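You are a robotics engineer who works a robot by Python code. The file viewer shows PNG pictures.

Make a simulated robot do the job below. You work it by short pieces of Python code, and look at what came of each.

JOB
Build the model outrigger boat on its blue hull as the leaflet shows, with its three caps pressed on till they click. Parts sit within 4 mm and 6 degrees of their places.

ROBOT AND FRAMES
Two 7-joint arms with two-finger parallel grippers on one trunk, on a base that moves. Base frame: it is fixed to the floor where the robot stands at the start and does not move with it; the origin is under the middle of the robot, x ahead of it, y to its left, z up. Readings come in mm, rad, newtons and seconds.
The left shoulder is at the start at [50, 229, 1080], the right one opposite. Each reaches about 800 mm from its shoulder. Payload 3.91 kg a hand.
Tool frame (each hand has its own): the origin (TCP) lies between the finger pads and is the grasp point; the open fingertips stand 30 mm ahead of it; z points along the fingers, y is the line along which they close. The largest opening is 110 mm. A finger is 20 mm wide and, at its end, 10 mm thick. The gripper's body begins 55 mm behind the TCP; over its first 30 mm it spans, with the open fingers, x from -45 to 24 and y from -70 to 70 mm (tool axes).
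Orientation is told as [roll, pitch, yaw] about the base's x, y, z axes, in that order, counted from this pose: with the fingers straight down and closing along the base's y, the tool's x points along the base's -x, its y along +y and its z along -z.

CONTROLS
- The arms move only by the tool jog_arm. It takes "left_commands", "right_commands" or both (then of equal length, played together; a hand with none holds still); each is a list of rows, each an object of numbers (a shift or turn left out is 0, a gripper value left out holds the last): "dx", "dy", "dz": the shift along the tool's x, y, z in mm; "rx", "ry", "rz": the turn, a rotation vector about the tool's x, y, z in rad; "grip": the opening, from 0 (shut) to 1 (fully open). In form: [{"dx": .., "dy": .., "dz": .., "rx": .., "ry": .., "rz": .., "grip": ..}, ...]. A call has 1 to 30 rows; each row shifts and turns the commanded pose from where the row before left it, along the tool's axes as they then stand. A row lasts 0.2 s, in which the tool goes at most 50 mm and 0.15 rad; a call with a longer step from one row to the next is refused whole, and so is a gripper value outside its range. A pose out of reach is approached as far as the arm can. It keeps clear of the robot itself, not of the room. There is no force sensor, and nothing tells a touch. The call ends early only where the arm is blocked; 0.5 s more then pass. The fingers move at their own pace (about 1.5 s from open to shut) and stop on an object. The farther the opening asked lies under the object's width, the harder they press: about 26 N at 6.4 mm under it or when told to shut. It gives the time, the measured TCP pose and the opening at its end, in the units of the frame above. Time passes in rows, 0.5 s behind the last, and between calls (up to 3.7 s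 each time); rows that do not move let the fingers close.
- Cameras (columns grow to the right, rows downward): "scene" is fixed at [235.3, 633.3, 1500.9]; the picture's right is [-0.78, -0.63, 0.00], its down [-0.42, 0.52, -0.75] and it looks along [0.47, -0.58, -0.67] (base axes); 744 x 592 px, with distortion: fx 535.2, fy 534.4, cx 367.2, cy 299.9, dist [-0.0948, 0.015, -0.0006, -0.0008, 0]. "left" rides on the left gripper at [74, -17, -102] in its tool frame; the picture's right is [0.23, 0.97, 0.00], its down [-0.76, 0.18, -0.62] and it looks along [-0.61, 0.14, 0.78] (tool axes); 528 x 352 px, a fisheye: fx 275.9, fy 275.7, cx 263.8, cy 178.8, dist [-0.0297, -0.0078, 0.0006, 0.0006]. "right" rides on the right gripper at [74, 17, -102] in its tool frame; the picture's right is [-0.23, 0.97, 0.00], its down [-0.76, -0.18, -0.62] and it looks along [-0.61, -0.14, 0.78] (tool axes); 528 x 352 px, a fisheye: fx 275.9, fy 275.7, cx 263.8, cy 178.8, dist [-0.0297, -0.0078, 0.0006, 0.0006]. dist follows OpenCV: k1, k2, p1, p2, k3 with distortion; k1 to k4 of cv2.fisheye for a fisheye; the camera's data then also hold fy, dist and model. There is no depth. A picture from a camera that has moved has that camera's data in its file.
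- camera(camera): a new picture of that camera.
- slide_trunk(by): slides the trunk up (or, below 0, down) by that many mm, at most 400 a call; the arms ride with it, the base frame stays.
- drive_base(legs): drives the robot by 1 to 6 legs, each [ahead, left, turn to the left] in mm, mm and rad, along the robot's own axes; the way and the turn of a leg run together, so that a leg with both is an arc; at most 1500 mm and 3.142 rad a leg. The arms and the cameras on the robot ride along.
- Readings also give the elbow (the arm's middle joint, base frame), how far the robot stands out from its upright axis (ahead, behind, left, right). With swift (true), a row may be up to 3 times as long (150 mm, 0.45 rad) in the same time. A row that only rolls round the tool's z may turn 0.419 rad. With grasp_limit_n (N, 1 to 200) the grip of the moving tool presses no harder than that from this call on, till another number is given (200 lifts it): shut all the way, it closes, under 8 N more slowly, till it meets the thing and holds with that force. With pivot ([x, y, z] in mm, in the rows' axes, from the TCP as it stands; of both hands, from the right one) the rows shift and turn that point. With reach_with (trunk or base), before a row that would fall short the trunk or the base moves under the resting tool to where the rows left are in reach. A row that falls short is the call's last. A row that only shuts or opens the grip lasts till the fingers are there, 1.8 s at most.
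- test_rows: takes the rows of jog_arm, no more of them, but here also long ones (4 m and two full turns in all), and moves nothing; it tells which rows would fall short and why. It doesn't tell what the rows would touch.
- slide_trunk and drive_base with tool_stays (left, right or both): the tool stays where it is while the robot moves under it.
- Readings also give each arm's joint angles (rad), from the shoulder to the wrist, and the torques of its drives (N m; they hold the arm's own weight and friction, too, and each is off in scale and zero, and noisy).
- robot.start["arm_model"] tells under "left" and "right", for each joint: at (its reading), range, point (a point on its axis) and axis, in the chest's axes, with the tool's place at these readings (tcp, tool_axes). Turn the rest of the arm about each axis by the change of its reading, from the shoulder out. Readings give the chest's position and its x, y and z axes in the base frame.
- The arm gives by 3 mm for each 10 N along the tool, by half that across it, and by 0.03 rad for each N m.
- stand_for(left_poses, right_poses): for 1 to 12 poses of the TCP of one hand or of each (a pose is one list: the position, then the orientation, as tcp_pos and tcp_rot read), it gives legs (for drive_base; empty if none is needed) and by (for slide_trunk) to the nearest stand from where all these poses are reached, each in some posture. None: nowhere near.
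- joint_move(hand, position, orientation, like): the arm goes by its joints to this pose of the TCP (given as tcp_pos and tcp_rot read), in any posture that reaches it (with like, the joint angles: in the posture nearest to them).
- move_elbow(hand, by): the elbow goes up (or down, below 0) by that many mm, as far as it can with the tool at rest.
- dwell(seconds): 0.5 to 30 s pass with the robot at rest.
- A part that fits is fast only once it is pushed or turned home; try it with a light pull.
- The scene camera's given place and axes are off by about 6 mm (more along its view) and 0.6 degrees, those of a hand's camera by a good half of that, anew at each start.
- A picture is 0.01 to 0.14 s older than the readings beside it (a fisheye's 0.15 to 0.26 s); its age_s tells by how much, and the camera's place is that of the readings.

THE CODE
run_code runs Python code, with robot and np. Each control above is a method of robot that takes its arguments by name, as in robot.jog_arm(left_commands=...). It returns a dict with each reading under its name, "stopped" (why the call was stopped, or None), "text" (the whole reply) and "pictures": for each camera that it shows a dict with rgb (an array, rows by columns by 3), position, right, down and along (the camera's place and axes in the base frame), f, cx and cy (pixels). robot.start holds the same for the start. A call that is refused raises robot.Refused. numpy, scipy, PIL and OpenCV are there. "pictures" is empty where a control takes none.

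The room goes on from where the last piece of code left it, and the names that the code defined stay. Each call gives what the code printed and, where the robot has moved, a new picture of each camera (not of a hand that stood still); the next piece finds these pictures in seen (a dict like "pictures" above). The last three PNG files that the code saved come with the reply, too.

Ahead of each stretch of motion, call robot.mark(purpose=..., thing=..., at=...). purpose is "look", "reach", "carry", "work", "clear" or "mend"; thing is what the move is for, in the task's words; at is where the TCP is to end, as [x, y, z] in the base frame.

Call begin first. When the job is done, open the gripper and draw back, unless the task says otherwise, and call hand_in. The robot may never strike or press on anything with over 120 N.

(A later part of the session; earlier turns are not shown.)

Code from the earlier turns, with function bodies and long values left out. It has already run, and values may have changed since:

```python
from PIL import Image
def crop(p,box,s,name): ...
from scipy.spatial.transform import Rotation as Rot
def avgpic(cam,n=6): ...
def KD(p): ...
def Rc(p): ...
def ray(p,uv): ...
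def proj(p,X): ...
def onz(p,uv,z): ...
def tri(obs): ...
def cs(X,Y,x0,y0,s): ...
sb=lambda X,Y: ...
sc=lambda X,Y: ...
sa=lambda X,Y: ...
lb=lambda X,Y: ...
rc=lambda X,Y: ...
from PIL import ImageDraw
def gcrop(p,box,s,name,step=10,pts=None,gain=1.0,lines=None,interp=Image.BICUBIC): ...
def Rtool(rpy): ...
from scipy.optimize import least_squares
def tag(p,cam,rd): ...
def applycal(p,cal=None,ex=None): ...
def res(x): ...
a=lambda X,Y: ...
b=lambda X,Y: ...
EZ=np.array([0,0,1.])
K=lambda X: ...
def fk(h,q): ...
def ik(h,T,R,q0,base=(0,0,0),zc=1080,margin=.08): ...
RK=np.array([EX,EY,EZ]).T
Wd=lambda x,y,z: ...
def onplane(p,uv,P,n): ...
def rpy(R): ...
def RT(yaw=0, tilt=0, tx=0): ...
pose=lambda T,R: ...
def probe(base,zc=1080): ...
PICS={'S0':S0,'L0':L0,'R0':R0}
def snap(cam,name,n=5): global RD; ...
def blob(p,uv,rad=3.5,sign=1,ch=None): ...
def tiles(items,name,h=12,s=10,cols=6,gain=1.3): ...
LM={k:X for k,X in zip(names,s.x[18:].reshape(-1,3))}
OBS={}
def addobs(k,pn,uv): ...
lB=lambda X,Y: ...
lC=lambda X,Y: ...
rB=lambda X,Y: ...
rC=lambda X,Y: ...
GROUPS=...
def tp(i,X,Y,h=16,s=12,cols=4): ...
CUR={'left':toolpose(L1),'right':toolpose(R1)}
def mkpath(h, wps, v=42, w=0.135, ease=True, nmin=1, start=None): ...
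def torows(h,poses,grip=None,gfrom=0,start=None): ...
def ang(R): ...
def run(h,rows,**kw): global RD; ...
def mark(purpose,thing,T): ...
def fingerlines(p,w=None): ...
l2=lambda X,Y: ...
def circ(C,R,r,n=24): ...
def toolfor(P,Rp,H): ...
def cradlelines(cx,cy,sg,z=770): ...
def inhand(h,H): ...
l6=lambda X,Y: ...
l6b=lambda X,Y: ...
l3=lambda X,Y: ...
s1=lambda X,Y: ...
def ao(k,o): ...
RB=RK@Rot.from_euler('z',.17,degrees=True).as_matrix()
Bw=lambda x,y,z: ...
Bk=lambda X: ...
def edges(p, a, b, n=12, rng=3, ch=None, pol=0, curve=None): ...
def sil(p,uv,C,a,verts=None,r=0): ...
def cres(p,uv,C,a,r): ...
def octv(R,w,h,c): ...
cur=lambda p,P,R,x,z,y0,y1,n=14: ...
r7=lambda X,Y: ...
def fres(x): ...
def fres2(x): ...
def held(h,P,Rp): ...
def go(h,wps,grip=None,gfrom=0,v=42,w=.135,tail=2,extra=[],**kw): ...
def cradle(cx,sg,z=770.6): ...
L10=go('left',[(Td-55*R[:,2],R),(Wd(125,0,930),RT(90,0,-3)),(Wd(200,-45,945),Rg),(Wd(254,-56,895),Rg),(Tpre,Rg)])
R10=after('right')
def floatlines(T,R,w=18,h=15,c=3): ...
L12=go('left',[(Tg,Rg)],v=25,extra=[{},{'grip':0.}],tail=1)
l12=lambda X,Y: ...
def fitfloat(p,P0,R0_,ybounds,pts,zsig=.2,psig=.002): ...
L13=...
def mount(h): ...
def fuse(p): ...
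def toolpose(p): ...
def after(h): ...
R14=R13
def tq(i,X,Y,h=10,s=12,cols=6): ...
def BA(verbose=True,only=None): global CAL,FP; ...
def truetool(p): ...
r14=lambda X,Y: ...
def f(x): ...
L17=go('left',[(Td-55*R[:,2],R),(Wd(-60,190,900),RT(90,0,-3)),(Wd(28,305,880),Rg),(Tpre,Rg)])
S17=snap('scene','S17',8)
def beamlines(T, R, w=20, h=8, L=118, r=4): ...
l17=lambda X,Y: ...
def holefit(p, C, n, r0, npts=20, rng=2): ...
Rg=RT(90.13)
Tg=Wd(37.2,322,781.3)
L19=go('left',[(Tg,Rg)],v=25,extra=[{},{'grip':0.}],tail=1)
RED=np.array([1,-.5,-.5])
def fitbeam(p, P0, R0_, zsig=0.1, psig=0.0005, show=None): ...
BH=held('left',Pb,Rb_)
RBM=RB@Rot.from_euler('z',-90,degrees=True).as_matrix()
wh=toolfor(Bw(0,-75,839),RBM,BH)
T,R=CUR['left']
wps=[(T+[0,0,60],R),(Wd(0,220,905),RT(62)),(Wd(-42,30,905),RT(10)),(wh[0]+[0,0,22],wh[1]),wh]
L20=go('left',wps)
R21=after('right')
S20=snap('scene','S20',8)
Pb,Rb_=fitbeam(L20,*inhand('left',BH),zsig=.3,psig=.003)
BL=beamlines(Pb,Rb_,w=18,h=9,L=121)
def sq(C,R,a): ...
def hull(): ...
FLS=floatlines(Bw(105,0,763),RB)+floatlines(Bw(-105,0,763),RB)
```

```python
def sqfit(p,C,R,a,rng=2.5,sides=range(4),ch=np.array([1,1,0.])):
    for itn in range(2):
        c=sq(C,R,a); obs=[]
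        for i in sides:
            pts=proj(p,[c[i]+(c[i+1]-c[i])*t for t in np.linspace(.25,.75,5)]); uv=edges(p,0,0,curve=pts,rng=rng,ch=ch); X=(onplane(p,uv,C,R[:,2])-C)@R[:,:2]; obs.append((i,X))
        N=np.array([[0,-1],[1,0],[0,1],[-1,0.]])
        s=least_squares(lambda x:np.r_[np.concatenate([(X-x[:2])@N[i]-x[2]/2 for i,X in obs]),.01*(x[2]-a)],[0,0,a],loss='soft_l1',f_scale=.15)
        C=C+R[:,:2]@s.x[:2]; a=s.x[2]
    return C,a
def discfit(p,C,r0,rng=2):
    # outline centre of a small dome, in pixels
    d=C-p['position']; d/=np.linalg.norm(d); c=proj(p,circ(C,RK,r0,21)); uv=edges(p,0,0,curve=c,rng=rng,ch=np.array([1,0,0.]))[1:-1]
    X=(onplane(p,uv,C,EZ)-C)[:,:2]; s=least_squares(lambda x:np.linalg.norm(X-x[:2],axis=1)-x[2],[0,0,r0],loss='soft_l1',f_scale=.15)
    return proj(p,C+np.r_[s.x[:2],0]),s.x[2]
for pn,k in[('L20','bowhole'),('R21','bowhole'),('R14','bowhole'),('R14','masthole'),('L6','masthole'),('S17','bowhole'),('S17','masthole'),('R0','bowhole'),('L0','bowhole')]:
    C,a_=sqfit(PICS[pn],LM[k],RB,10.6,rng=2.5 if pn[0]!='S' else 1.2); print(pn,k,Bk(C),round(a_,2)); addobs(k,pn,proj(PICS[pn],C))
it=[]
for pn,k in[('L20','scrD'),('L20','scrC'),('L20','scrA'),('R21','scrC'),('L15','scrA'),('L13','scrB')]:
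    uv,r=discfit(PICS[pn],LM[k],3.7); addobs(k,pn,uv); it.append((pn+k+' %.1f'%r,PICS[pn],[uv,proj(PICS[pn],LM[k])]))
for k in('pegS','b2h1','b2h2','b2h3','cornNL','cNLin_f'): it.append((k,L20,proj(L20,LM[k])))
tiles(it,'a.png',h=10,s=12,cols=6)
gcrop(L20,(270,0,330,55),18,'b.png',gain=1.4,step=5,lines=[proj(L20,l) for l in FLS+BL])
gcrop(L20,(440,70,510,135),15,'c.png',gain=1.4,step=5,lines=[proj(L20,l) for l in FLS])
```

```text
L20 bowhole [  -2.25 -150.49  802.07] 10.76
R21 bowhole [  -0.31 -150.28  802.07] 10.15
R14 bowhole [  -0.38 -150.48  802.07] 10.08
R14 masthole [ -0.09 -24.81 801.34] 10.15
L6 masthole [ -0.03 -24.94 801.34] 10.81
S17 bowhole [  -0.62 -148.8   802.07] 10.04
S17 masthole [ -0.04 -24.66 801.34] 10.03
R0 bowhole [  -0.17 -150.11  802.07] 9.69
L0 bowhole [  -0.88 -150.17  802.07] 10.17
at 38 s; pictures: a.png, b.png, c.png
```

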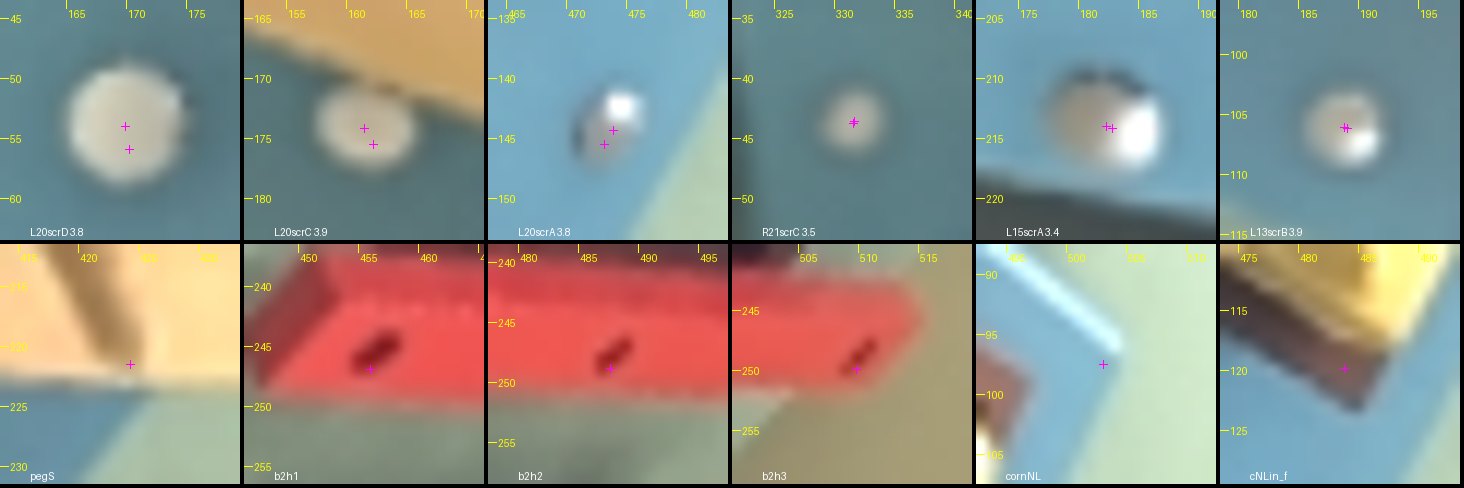

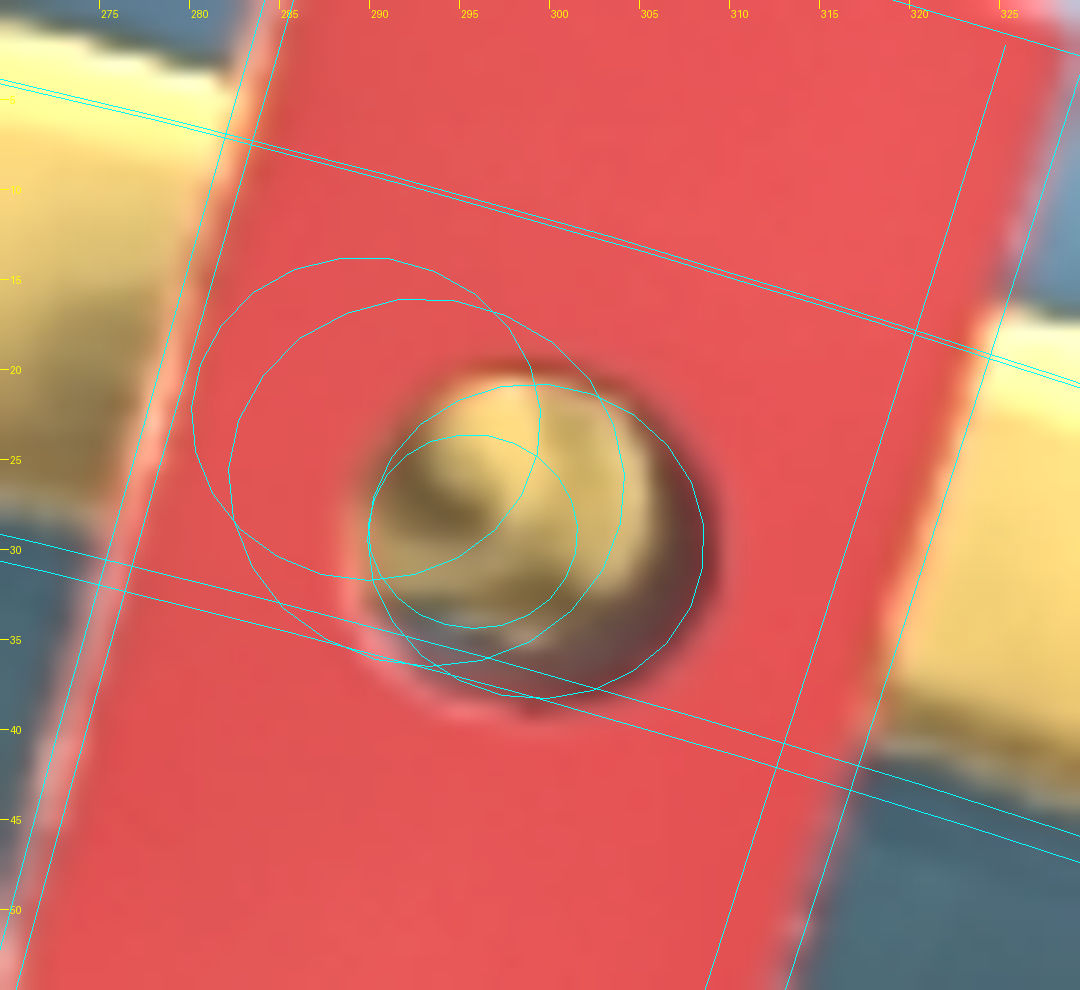

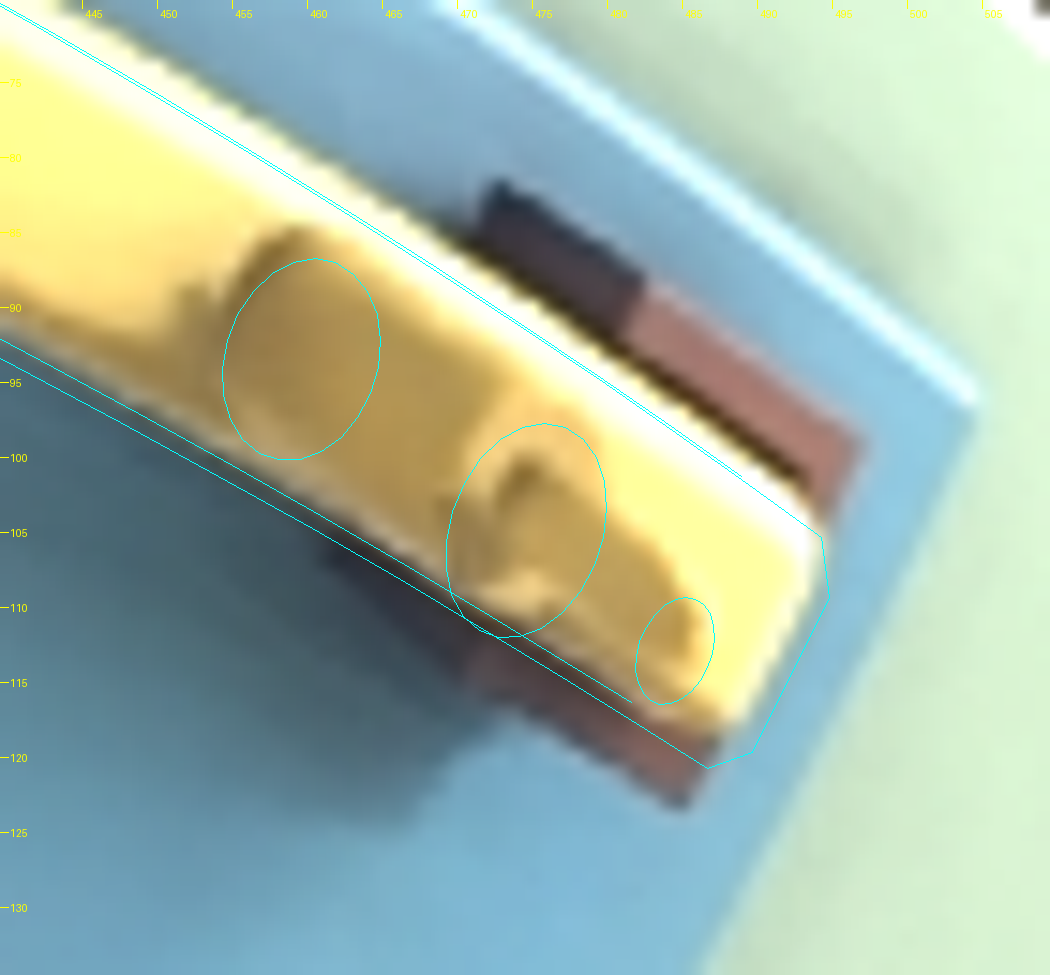

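```python
for k,uv in[('pegS',tq(6,122,355)),('b2h1',tq(7,376,352)),('b2h2',tq(8,614,357)),('b2h3',tq(9,860,358))]: addobs(k,'L20',uv)
addobs('cNLout_n','L20',cs(868,437,440,70,15)); addobs('cNLout_f','L20',cs(685,812,440,70,15))
OBS['bowhole'].pop('S17'); OBS['masthole'].pop('S1')
EXSIG=[.7,.7,.7,.0018,.0018,.0018]
GROUPS.append(['bowhole','masthole'])
BA(only=['scrA','scrB','scrC','scrD','bowhole','masthole','pegS','b2h1','b2h2','b2h3','cFLin_n','cFLin_f','cFRin_n','cFRin_f','cNLin_n','cNLin_f','cNRin_n','cNRin_f'])
for k in['scrA','scrB','scrC','scrD','bowhole','masthole','pegS']: print(k,Bk(LM[k]))
```

```text
{'scene': array([-6.831 ,  7.668 , -0.0159, -0.0055,  0.0011, -0.0034]), 'left': array([-0.4188, -1.1609,  2.5013, -0.0029,  0.0027, -0.0002]), 'right': array([-0.2051,  1.1804,  4.3753, -0.0014, -0.0013, -0.0007])} [ 9.7297 29.6098  0.8455]
fing [-0.2  0.4 -0.1 -0.4  0.2 -0.4 -0.3  0.7 -0.1  0.3 -0.5 -0.3 -0.1 -0.3  0.1  0.   0.2  0.8  0.2 -0.1 -0.3 -0.7]
L0 [0.   0.35 0.08] [-0.01  0.02  0.01] | L1 [ 0.02  0.55 -0.05] [ 0.    0.07 -0.03] | L10 [-0.74  0.26  0.33] [-0.01  0.01  0.05] | L12 [ 1.28  0.15 -0.79] [ 0.02 -0.06 -0.  ] | L13 [-0.12 -0.26  0.17] [-0.01  0.05 -0.04] | L15 [-0.36  0.21  0.13] [-0.02  0.02 -0.01] | L17 [-0.18 -0.42 -0.29] [0.03 0.01 0.02] | L20 [0.69 0.5  0.11] [-0.12 -0.    0.03] | L3 [-0.23 -0.07  0.28] [-0.02  0.01  0.  ] | L6 [ 0.37 -0.64 -0.25] [ 0.09 -0.01 -0.01] | R0 [ 0.1  -0.07  0.01] [ 0.01 -0.01  0.04] | R1 [-0.24 -0.02  0.21] [ 0.06 -0.    0.03] | R14 [ 0.22 -0.06 -0.15] [-0.05  0.01 -0.02] | R21 [ 0.05 -0.11  0.  ] [-0.01 -0.01 -0.01] | R7 [ 0.03 -0.1  -0.04] [-0.01 -0.02 -0.01] | 
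scrA [-61.3 154.2 753.9] S0:[ 0.1 -0.2] L0:[0.3 0.2] R0:[ 0.  -0.1] L20:[-0.3 -0.1] L15:[0.1 0.1]
scrB [ 59.3 154.1 753.9] S0:[ 0.1 -0.6] L0:[0.7 0.2] L1:[-0.1  0.2] L13:[0.3 0. ]
scrC [  59.9 -155.8  754. ] S0:[ 0.1 -0.1] R0:[ 0. -0.] R1:[-0.2 -0.1] R7:[-0.1  0. ] R14:[0.  0.1] L20:[ 0.2 -0. ] R21:[-0.   0.1]
b2h1 [ 91.  259.7 761. ] S0:[-0.1 -0. ] L0:[0.2 0. ] L1:[-0.1 -0.1] L13:[0.1 0.2] R14:[-0.1 -0.1] L17:[-0.  -0.1] L20:[-0.1  0.3]
b2h2 [ 90.7 364.7 761.1] S0:[-0.1 -0. ] L0:[ 0.3 -0.1] R0:[ 0.  -0.2] L1:[-0.1  0.1] L17:[ 0.1 -0.1] L20:[-0.   0.1]
b2h3 [ 90.5 469.6 761. ] S0:[0.1 0. ] L1:[0.1 0.1] L20:[-0.   0.1]
scrD [ -60.3 -155.9  753.9] S1:[ 0.1 -0.1] L0:[0.2 0. ] R0:[-0.1 -0.1] L20:[-0.  0.]
bowhole [  -0.2 -150.8  801.1] L0:[0.1 0.1] R0:[-0.2 -0.2] R14:[ 0. -0.] L20:[-0.   0.1] R21:[-0.  -0.1]
masthole [ -0.3 -25.6 801. ] L6:[0.1 0. ] R14:[-0.1  0.1] L10:[-0.1 -0. ] L12:[-0.1  0. ] S17:[ 0.1 -0.1]
pegS [ -0.   74.6 821.6] L6:[0.  0.1] S1:[-0.3  0. ] L13:[-0.  -0.8] L20:[ 0.3 -0.1]
cFLin_n [ 95.  130.5 769.9] L1:[-0.1 -0.1] S0:[-0.2 -0. ]
cFLin_f [113.6 130.4 769.9] L1:[0.1 0.2] S0:[0.3 0. ]
cFRin_n [  95.5 -129.9  769.9] L1:[-0.   0.1] R1:[ 0.  -0.1]
cFRin_f [ 114.5 -130.4  769.9] L1:[-0.1  0. ] R1:[ 0.1 -0.1]
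cNLin_n [-115.1  129.8  770. ] L0:[0.3 0.4] S0:[0.1 0.4] L6:[ 0.1 -0.1] L13:[ 0.  -0.2]
cNLin_f [-95.4 129.2 769.8] L0:[-0.4  0. ] S0:[ 0.1 -0.1] L6:[-0.1 -0. ] L13:[-0.   0.5]
cNRin_n [-114.5 -130.7  769.9] R0:[-0.1  0.1] S1:[0.  0.3]
cNRin_f [ -95.8 -130.6  769.9] R0:[-0.  -0.3] S1:[-0.2 -0.2]
scrA [-60.37 154.9  753.94]
scrB [ 60.25 154.44 753.86]
scrC [  59.86 -155.43  753.96]
scrD [ -60.28 -155.18  753.94]
bowhole [  -0.22 -150.35  801.06]
masthole [  0.11 -25.06 801.04]
pegS [  0.63  75.06 821.63]
at 38 s; pictures: none, as the robot has not moved
```

```python
T20,R20=truetool(L20); print('true tool',K(T20),ang(R20))
Pb,Rb_=fitbeam(L20,T20+R20@BH[0],R20@BH[1],zsig=.3,psig=.003)
for y in(-105,0,105): print('hole(L)',y,Bk(Pb+Rb_@[0,y,0]))
for y,r0 in((0,3.5),(105,4.25)):
    C,r,uv=holefit(R21,Pb+Rb_@[0,y,0],Rb_,r0,rng=1.5); print('hole(R)',y,Bk(C),round(r,2))
# float posts: fit the float's x,y from several views
def peglines(x,y,zb=763): return [circ(Bw(x,y,zb+15),RB,6.6),circ(Bw(x,y,zb+37.6),RB,6.6),circ(Bw(x,y,zb+37.6),RB,3),circ(Bw(x,y,zb+50.5),RB,3),circ(Bw(x,y,zb+53.5),RB,1)]
def ptile(p,x,y,h=14,s=12,gain=1.3):
    u,v=np.round(proj(p,Bw(x,y,798))).astype(int); im=gcrop(p,(u-h,v-h,u+h,v+h),s*14/h,None,step=5,gain=gain,lines=[proj(p,l) for l in peglines(x,y)]); ImageDraw.Draw(im).text((40,320),f"{p.get('name','')} {x} {y}",fill=(255,255,255)); return im
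def montage(ims,name,cols=4):
    W=max(i.width for i in ims)+4;H=max(i.height for i in ims)+4; M=Image.new('RGB',(W*cols,H*((len(ims)+cols-1)//cols)))
    for i,im in enumerate(ims): M.paste(im,((i%cols)*W,(i//cols)*H))
    M.save(name)
for n,p in PICS.items(): p['name']=n
montage([ptile(L10,105,-75,22),ptile(L12,105,-75,26),ptile(R14,105,-75),ptile(S17,105,-75),ptile(L13,105,75),ptile(R14,105,75),ptile(S17,105,75),ptile(L20,-105,-75,18),ptile(S17,-105,-75),ptile(L20,-105,75,22),ptile(S20,-105,75),ptile(R10,105,-75)],'a.png')
```

```text
true tool [-43.6 -76.9 859.6] [ 0.6517 -0.3061 -0.5   ]
[ 0.16 -0.1   0.05] [-0.   -0.04 -0.01] [17.84  4.26] 0.5
[ 0.02 -0.04  0.05] [-0.   -0.05 -0.  ] [17.86  4.28] 0.38
hole(L) -105 [-106.37  -76.31  839.93]
hole(L) 0 [ -1.37 -76.36 839.54]
hole(L) 105 [103.63 -76.41 839.15]
hole(R) 0 [ -0.62 -76.57 839.54] 3.18
hole(R) 105 [103.95 -76.83 839.15] 3.47
at 38 s; pictures: a.png
```

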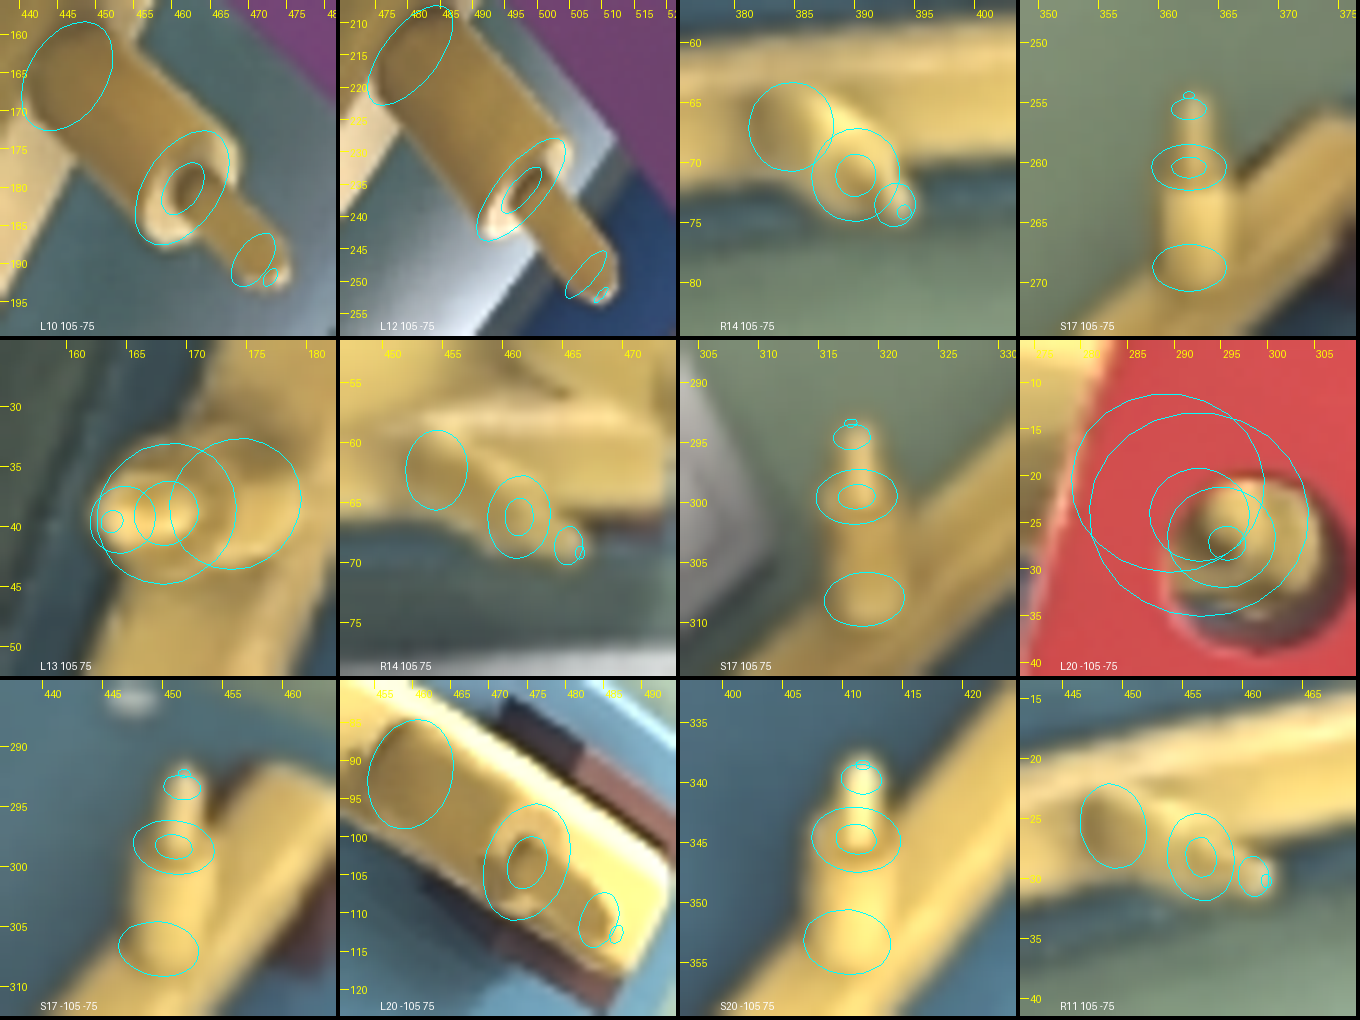

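```python
Rq=Rot.from_rotvec(np.radians(-.05)*EZ).as_matrix()@Rb_
BH=(R20.T@(Pb+RB@[.25,-.1,0]-T20),R20.T@Rq); CUR['left']=(T20,R20)
def localize(p,obs,sig=.3):
    # obs: list of (world point, pixel)
    X=np.array([o[0] for o in obs]); U=np.array([o[1] for o in obs])
    s=least_squares(lambda e:np.r_[((proj(applycal(p,None,e),X).reshape(-1,2)-U)/sig).ravel(),e/EXSIG],np.zeros(6),x_scale=[1,1,1,.002,.002,.002],loss='soft_l1')
    applycal(p,None,s.x); p['ex']=s.x; print('localize',(RK.T@p['R0']@s.x[:3]).round(2),np.degrees(s.x[3:]).round(2),'res',(s.fun[:-6]*sig).round(1))
    return truetool(p)
def autoloc(p,ks):
    for itn in range(2):
        obs=[]
        for k in ks:
            if k in('bowhole','masthole'): uv=proj(p,sqfit(p,LM[k],RB,10.7)[0])
            elif k[:3]=='scr': uv=discfit(p,LM[k],3.8)[0]
            else: uv=proj(p,holefit(p,LM[k],RK,3.5 if k[-1]=='2' else 4.2)[0])
            obs.append((LM[k],uv))
        out=localize(p,obs)
    p['locobs']=dict(zip(ks,[o[1] for o in obs])); CUR[p['cam']]=out; return out
w1=toolfor(Bw(0,-75,833.5),RBM,BH)
L22=go('left',[w1],v=4); R23=after('right')
T,R=autoloc(L22,['bowhole','scrD','scrC','scrA'])
Pb,Rb_=fitbeam(L22,T+R@BH[0],R@BH[1],zsig=.3,psig=.003)
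for y in(-105,0,105): print('hole(L)',y,Bk(Pb+Rb_@[0,y,0]))
autoloc(R23,['bowhole','scrC'])
for y,r0 in((0,3.5),(105,4.25)):
    C,r,uv=holefit(R23,Pb+Rb_@[0,y,0],Rb_,r0,rng=1.5); print('hole(R)',y,Bk(C),round(r,2))
gcrop(L22,(275,5,325,55),14,'a.png',gain=1.4,step=5,lines=[proj(L22,l) for l in peglines(-105,-75)[2:]+[circ(Pb+Rb_@[0,-105,-9],RB,4.25)]])
```

```text
L22 t 38.9 tcp [-42.7 -74.2 853.5] read [-42.5 -74.  853.2] ang [ 0.65 -0.   -0.2 ] w 16.7 
  q [ 1.593  0.276 -1.702  1.871 -1.587  1.44  -1.534] tau [10.45  0.1   7.35 -0.13 -0.09  0.18  0.14] elbow [ -55.8  226.1 1084.3] chest [294.3, -79.2, 1078.0]
  err [-0.07  1.33  0.06] [ 0.06 -0.09 -0.08]
R23 t 38.9 tcp [  31.6 -261.2 1100. ] read [  31.9 -261.1 1099.5] ang [-0.08 -0.17  0.05] w 109.8 
  q [ 1.866  0.693 -1.288  1.635 -1.288  2.016 -2.101] tau [ 8.48 -1.18  7.43 -1.12  0.09  0.05  0.1 ] elbow [-122.1 -479.9 1154.7] chest [294.3, -79.2, 1078.0]
localize [ 0.07 -0.27 -0.5 ] [ 0.03 -0.03 -0.03] res [-0.1  0.  -0.  -0.   0.2 -0.  -0.1 -0. ]
localize [ 0.01 -0.29 -0.42] [ 0.03 -0.01 -0.04] res [-0.1  0.  -0.   0.   0.2 -0.  -0.1 -0.1]
[-0.09 -0.4   0.13] [ 0.01 -0.01  0.1 ] [17.77  4.41] 0.47
[0.   0.   0.02] [ 0.01 -0.01  0.  ] [17.76  4.4 ] 0.4
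hole(L) -105 [-105.47  -74.04  833.15]
hole(L) 0 [ -0.47 -73.95 833.31]
hole(L) 105 [104.53 -73.87 833.47]
localize [ 0.14 -0.09  0.03] [-0.03 -0.01  0.  ] res [-0.  -0.  -0.   0.1]
localize [ 0.14 -0.09  0.03] [-0.03 -0.01  0.  ] res [-0.  -0.  -0.   0.1]
hole(R) 0 [ -0.05 -73.85 833.31] 3.24
hole(R) 105 [104.58 -74.09 833.47] 3.49
at 39 s; pictures: scene, left, a.png
```

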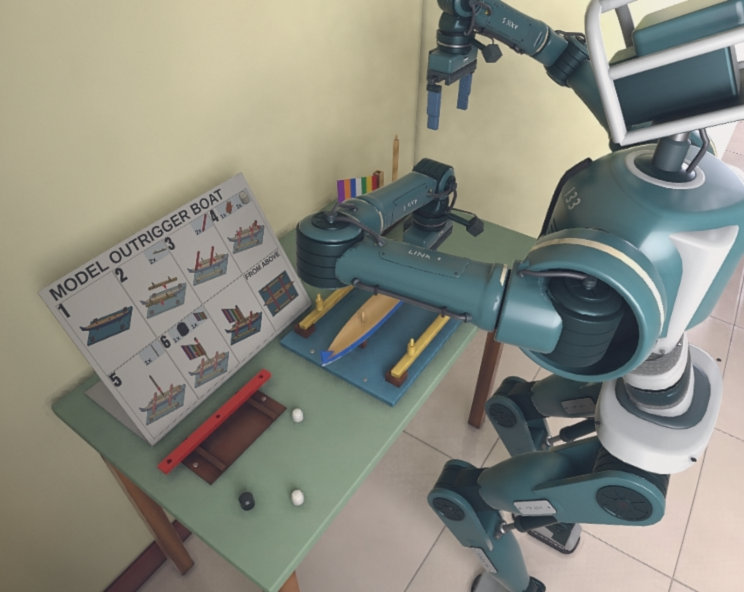

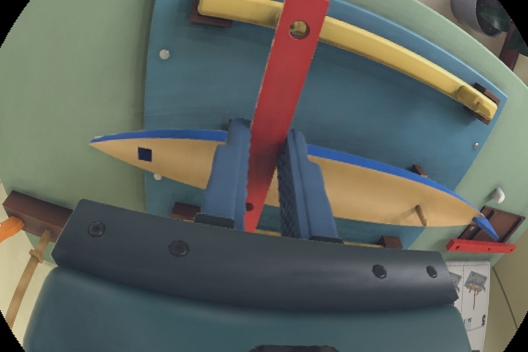

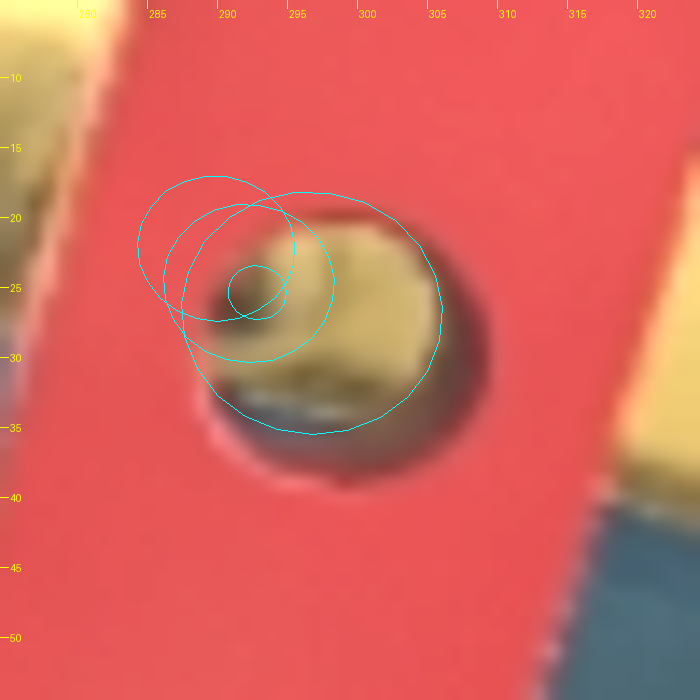

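```python
BH=held('left',Pb+RB@[.2,0,0],Rb_)
w0=toolfor(Bw(0,-74.8,832),RBM,BH); w1=toolfor(Bw(0,-74.8,818),RBM,BH)
mark('carry','first beam',w1[0]-[0,0,7])
rows=torows('left',[w0]+mkpath('left',[w1],v=3,ease=False,start=w0))+[{}]*2
tau0=L22['tau']
L24=run('left',rows); R25=after('right')
T,R=autoloc(L24,['bowhole','scrD','scrC','scrA']); print(K(T),K(w1[0]))
Pb,Rb_=fitbeam(L24,T+R@BH[0],R@BH[1],zsig=.3,psig=.003)
for y in(-105,0,105): print('hole(L)',y,Bk(Pb+Rb_@[0,y,0]))
BL=beamlines(Pb,Rb_,w=18,h=9,L=121)
gcrop(L24,(220,0,350,240),5,'a.png',gain=1.3,lines=[proj(L24,l) for l in BL])
gcrop(R25,(340,0,440,100),11,'b.png',gain=1.2,lines=[proj(R25,l) for l in BL])
```

```text
L24 t 40.6 tcp [-41.4 -75.5 839.1] read [-41.3 -75.6 839. ] ang [ 0.7  -0.01 -0.25] w 17.0 
  q [ 1.567  0.267 -1.724  1.859 -1.618  1.419 -1.534] tau [10.96 -0.66  7.22 -0.15 -0.09  0.19  0.14] elbow [ -56.8  223.9 1074.5] chest [294.3, -79.2, 1078.0]
R25 t 40.6 tcp [  31.6 -261.1 1100. ] read [  31.9 -261.  1099.5] ang [-0.08 -0.17  0.05] w 109.8 
  q [ 1.866  0.693 -1.288  1.635 -1.288  2.016 -2.101] tau [ 8.76 -1.32  6.92 -1.31  0.12  0.08  0.08] elbow [-122.1 -479.9 1154.7] chest [294.3, -79.2, 1078.0]
localize [-0.46 -0.12 -1.52] [ 0.   -0.1  -0.02] res [-0.1 -0.1  0.1 -0.2  0.3  0.8 -0.8 -0. ]
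localize [-0.5  -0.29 -1.21] [ 0.05 -0.02  0.01] res [-0.1 -0.   0.   0.   0.1 -0.1 -0.1 -0. ]
[-42.  -75.9 837.9] [-42.4 -75.3 837.8]
[ 0.13 -0.05  0.  ] [ 0.02 -0.02 -0.11] [17.77  4.27] 0.75
[-0.02 -0.    0.07] [ 0.02 -0.03  0.01] [17.75  4.26] 0.53
hole(L) -105 [-104.67  -75.35  818.05]
hole(L) 0 [  0.33 -75.42 818.21]
hole(L) 105 [105.33 -75.49 818.38]
at 41 s; pictures: scene, left, a.png, b.png
```

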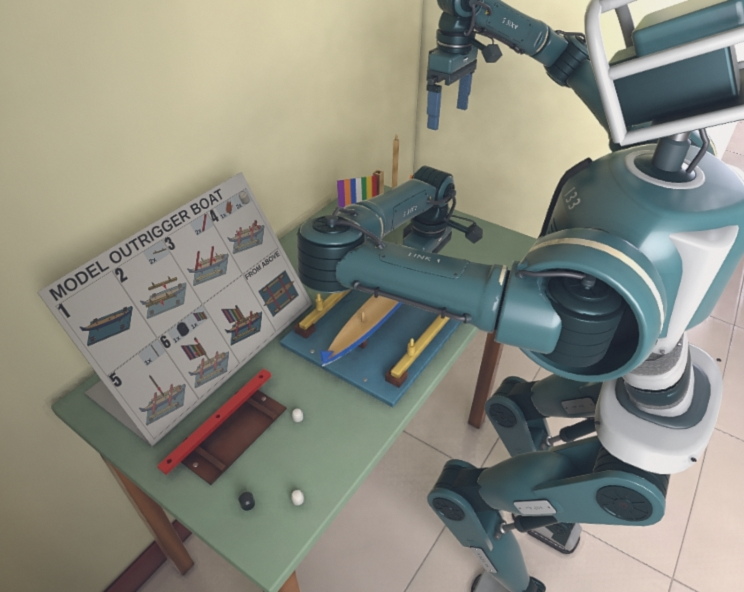

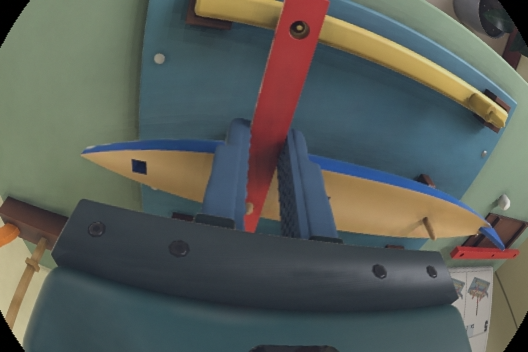

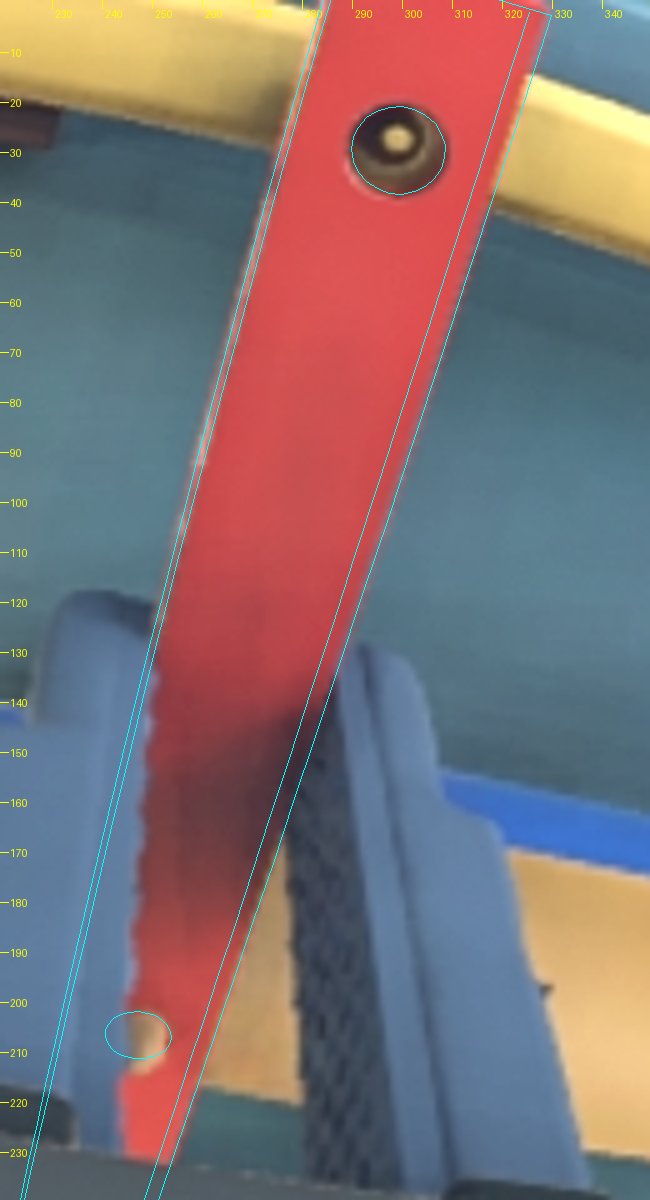

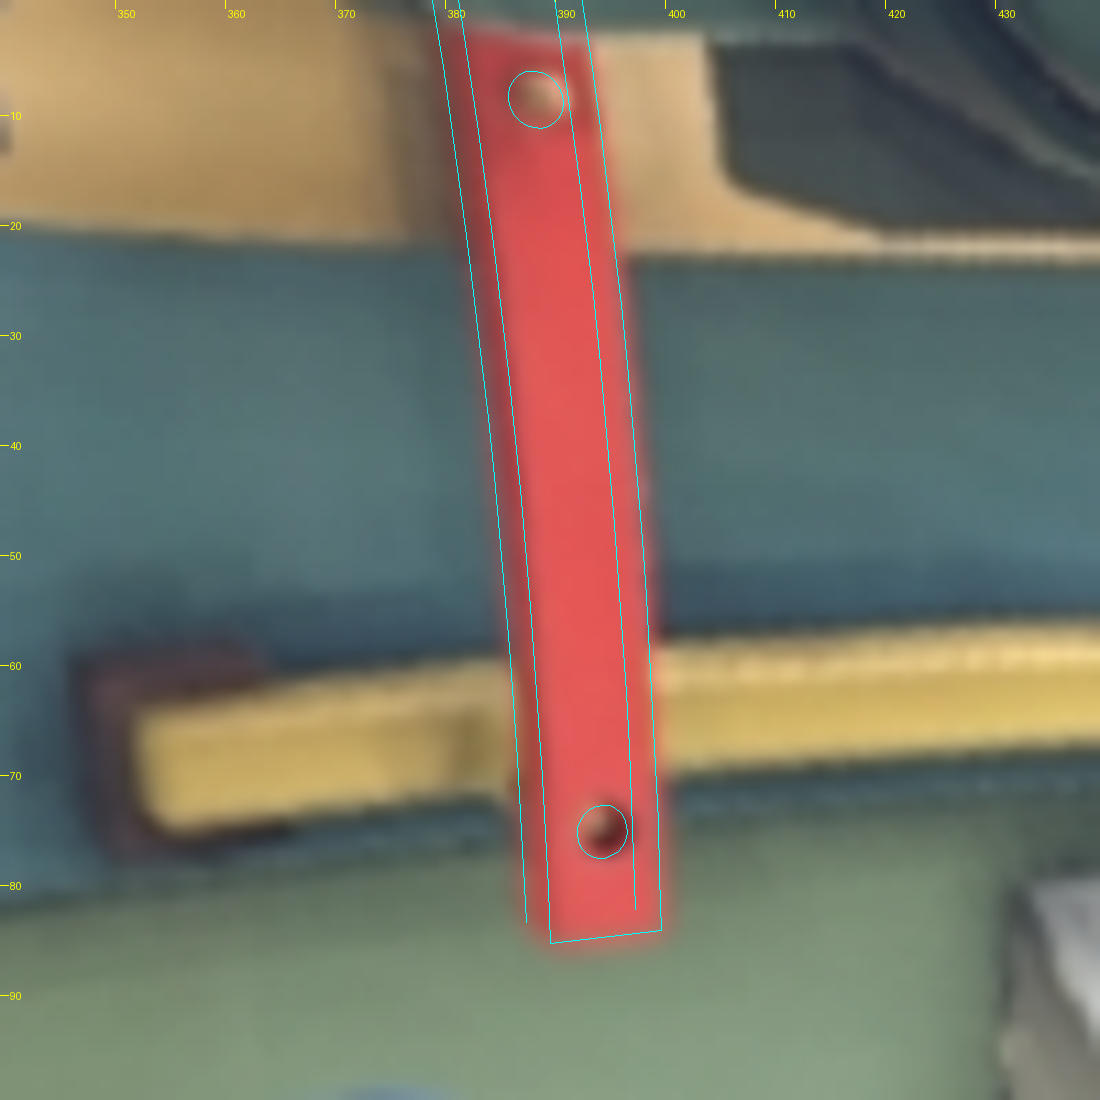

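```python
T,R=CUR['left']; Td=T+RB@[-.3,.3,-8.2]
mark('carry','first beam',Td)
RD=robot.jog_arm(left_commands=torows('left',mkpath('left',[(Td,R)],v=4,ease=False))+[{}])
print(K(np.array(RD['left_tcp_pos'])),K(Td))
mark('clear','first beam',Td+[0,0,60])
RD=robot.jog_arm(left_commands=[{'grip':.33}]); CUR['left']=(Td,R)
Rg=RT(90.4); Tg=Wd(90.9,322.5,781.)
mark('reach','second beam',Tg)
L26=go('left',[(Td+[0,0,55],R),(Wd(-20,60,905),RT(20)),(Wd(70,270,890),RT(80)),(Tg+[0,0,50],Rg),(Tg,Rg)],tail=2)
R27=after('right'); S26=snap('scene','S26',8)
gcrop(L26,(120,0,440,240),4,'a.png',gain=1.3,lines=[proj(L26,l) for l in beamlines(Wd(90.8,364.7,761.1),RK,w=18,h=9)])
BL=beamlines(Bw(0,-75,810.2),RBM,w=18,h=9,L=121)
gcrop(S26,(340,235,490,330),10,'b.png',gain=1.2,lines=[proj(S26,l) for l in BL])
```

```text
[-42.6 -75.  831.6] [-42.3 -75.6 829.7]
L26 t 46.7 tcp [ 91.5 323.2 782.3] read [ 91.4 322.8 781.8] ang [90.01  0.03  0.02] w 35.7 
  q [ 1.445  1.025 -1.735  1.403 -1.592  1.292 -1.182] tau [10.16  1.61  7.08  0.33 -0.11  0.17  0.12] elbow [-182.1  414.3 1056.5] chest [295.0, -79.3, 1079.8]
  err [0.64 0.74 1.34] [ 0.02 -0.03 -0.39]
R27 t 46.7 tcp [  31.6 -261.1 1100. ] read [  31.9 -261.  1099.5] ang [-0.08 -0.16  0.05] w 109.8 
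  q [ 1.859  0.698 -1.29   1.644 -1.292  2.009 -2.1  ] tau [ 8.59 -1.84  7.21 -1.23  0.1   0.1   0.13] elbow [-121.6 -484.4 1157.8] chest [295.0, -79.3, 1079.8]
at 47 s; pictures: scene, left, a.png, b.png
```

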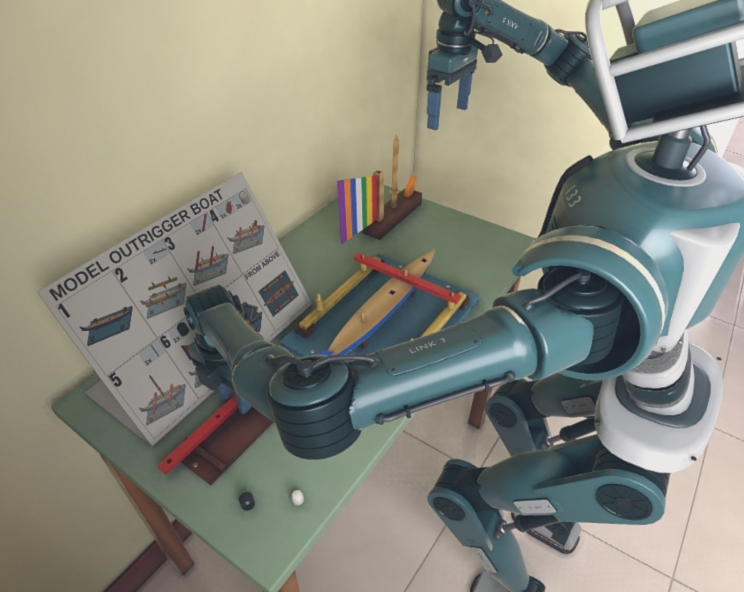

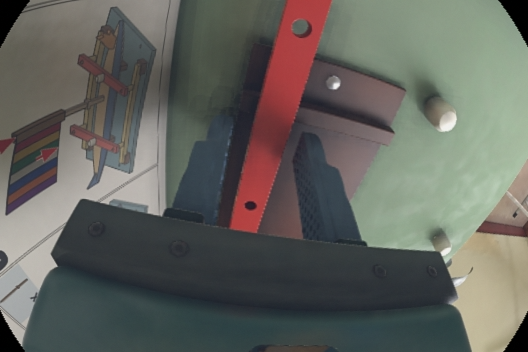

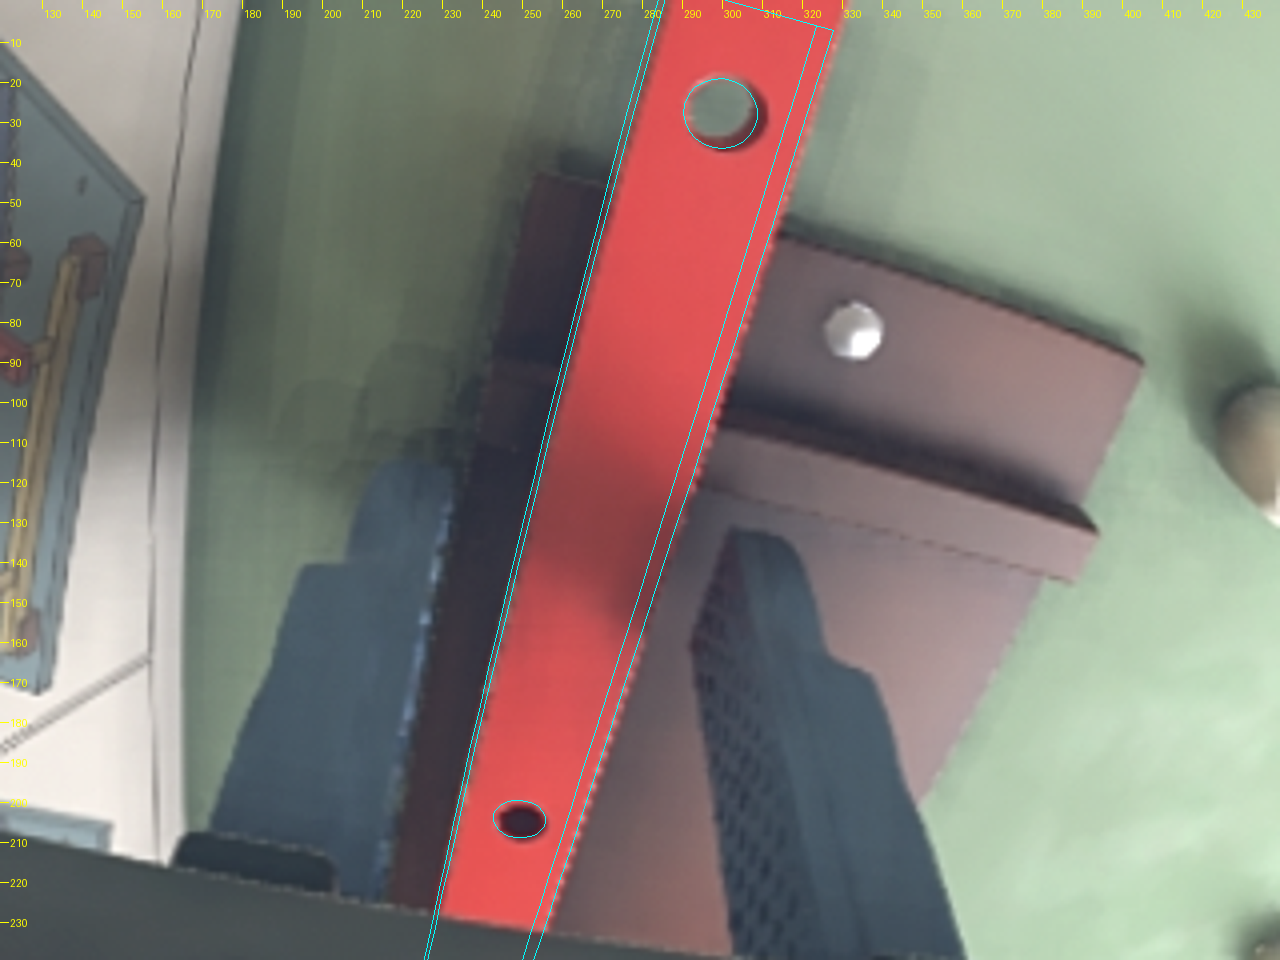

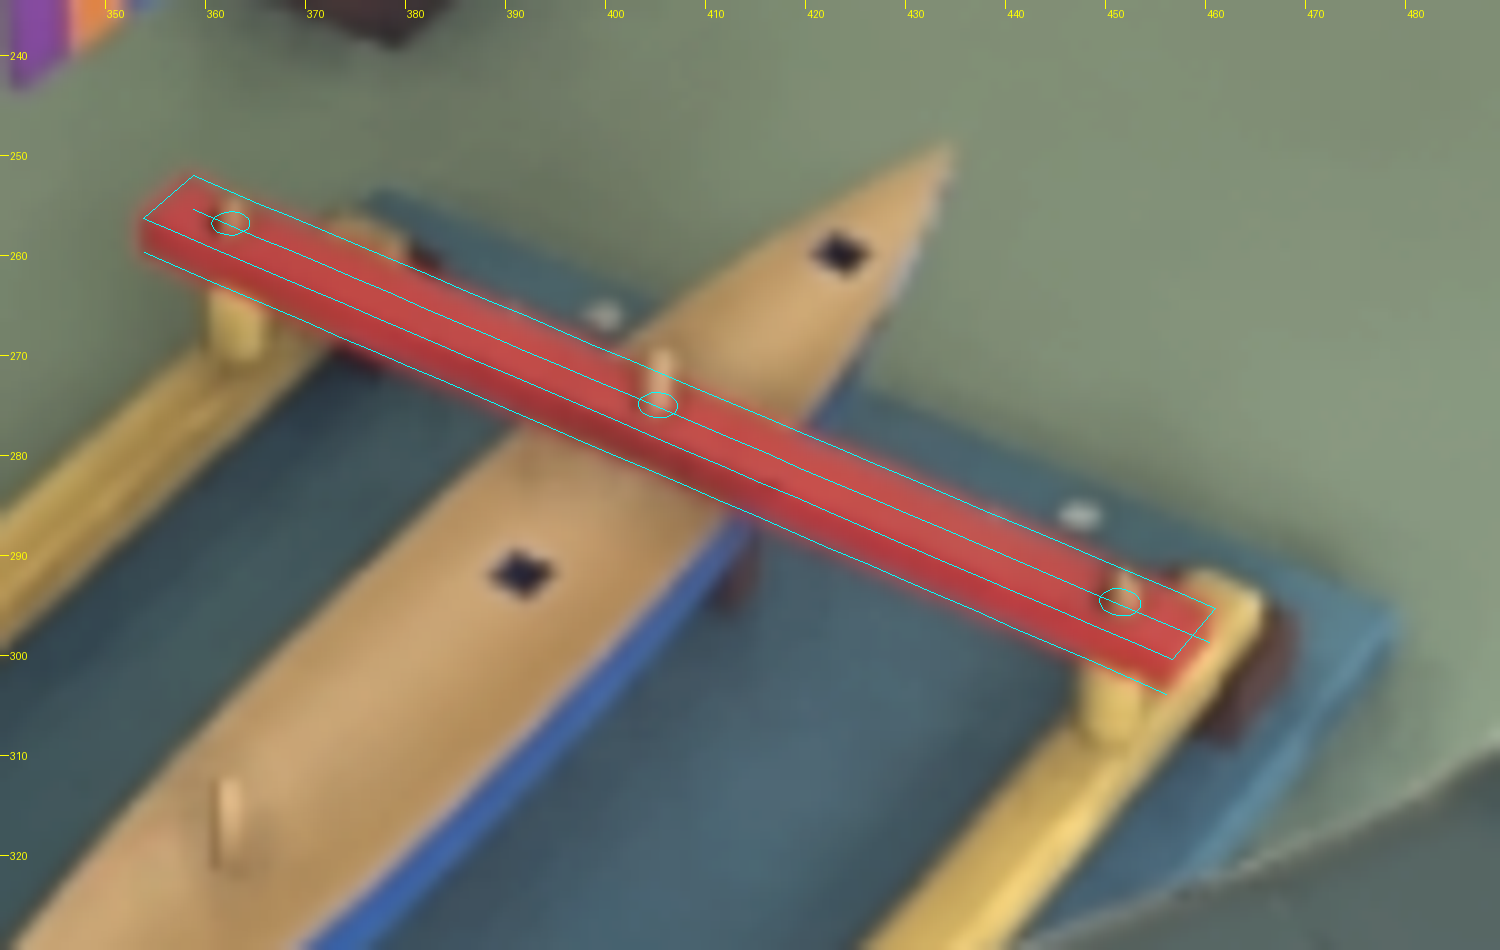

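```python
L28=run('left',[{'grip':0.},{}])
Pb,Rb_=fitbeam(L28,Wd(91,364.9,761.1),RK@Rot.from_euler('z',.1,degrees=True).as_matrix())
BH=held('left',Pb,Rb_); print(BH[0],BH[1].round(4))
im=gcrop(L26,(0,0,160,220),7,None,gain=1.7,step=1000).rotate(-90,expand=True); im.save('c.png')
assert abs(BH[0][0]+42)<3 and abs(BH[0][1])<1 and 15<L28['w']<19
wh=toolfor(Bw(0.2,75,836),RBM,BH); T,R=CUR['left']
wps=[(T+[0,0,60],R),(Wd(35,260,905),RT(62)),(Wd(-38,110,900),RT(10)),(wh[0]+[0,0,18],wh[1]),wh]
mark('carry','second beam',wh[0]-[0,0,26])
L29=go('left',wps); R30=after('right')
Pb,Rb_=fitbeam(L29,*inhand('left',BH),zsig=.3,psig=.003)
BL=beamlines(Pb,Rb_,w=18,h=9,L=121)
gcrop(L29,(0,0,528,260),3,'a.png',gain=1.2,step=20,lines=[proj(L29,l) for l in BL+hull()+FLS],pts=[proj(L29,LM[k]) for k in('scrA','scrB','scrC','scrD')])
gcrop(R30,(400,0,528,100),11,'b.png',gain=1.2,lines=[proj(R30,l) for l in BL+hull()+FLS[:12]])
```

```text
L28 t 47.6 tcp [ 91.6 323.3 782.5] read [ 91.4 322.9 782. ] ang [90.01  0.04  0.09] w 16.9 
  q [ 1.445  1.025 -1.735  1.403 -1.592  1.292 -1.182] tau [ 9.7   0.73  7.12 -0.33 -0.05  0.19  0.15] elbow [-182.1  414.3 1056.5] chest [295.0, -79.3, 1079.8]
[ 0.1  -0.07  0.65] [0.   0.01 0.21] [17.52  4.26] 0.35
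[0.02 0.01 0.  ] [0.   0.01 0.01] [17.57  4.29] 0.28
[-41.46     0.4514  20.8016] [[-0.0055 -1.     -0.0015]
 [-1.      0.0055 -0.001 ]
 [ 0.001   0.0015 -1.    ]]
L29 t 51.1 tcp [-39.8  72.4 857.4] read [-40.7  71.8 856.7] ang [0.07 0.04 0.29] w 16.9 
  q [ 1.616  0.764 -1.721  2.126 -1.607  1.457 -1.778] tau [ 8.9   0.    6.71  0.24 -0.11  0.1   0.14] elbow [-120.3  360.1 1083.3] chest [294.8, -79.0, 1075.2]
  err [ 2.17 -1.77  0.69] [0.35 0.05 0.21]
R30 t 51.1 tcp [  31.6 -261.2 1100. ] read [  31.9 -261.1 1099.5] ang [-0.08 -0.17  0.05] w 109.8 
  q [ 1.868  0.693 -1.288  1.632 -1.286  2.018 -2.101] tau [ 8.47 -0.82  7.29 -1.19  0.12  0.04  0.09] elbow [-121.7 -483.2 1157.7] chest [294.8, -79.0, 1075.2]
[ 0.18 -0.25  0.18] [ 0.02 -0.   -0.08] [17.72  4.3 ] 0.38
[ 0.01 -0.03  0.05] [ 0.01 -0.    0.  ] [17.73  4.32] 0.32
at 51 s; pictures: scene, left, c.png, a.png, b.png
```

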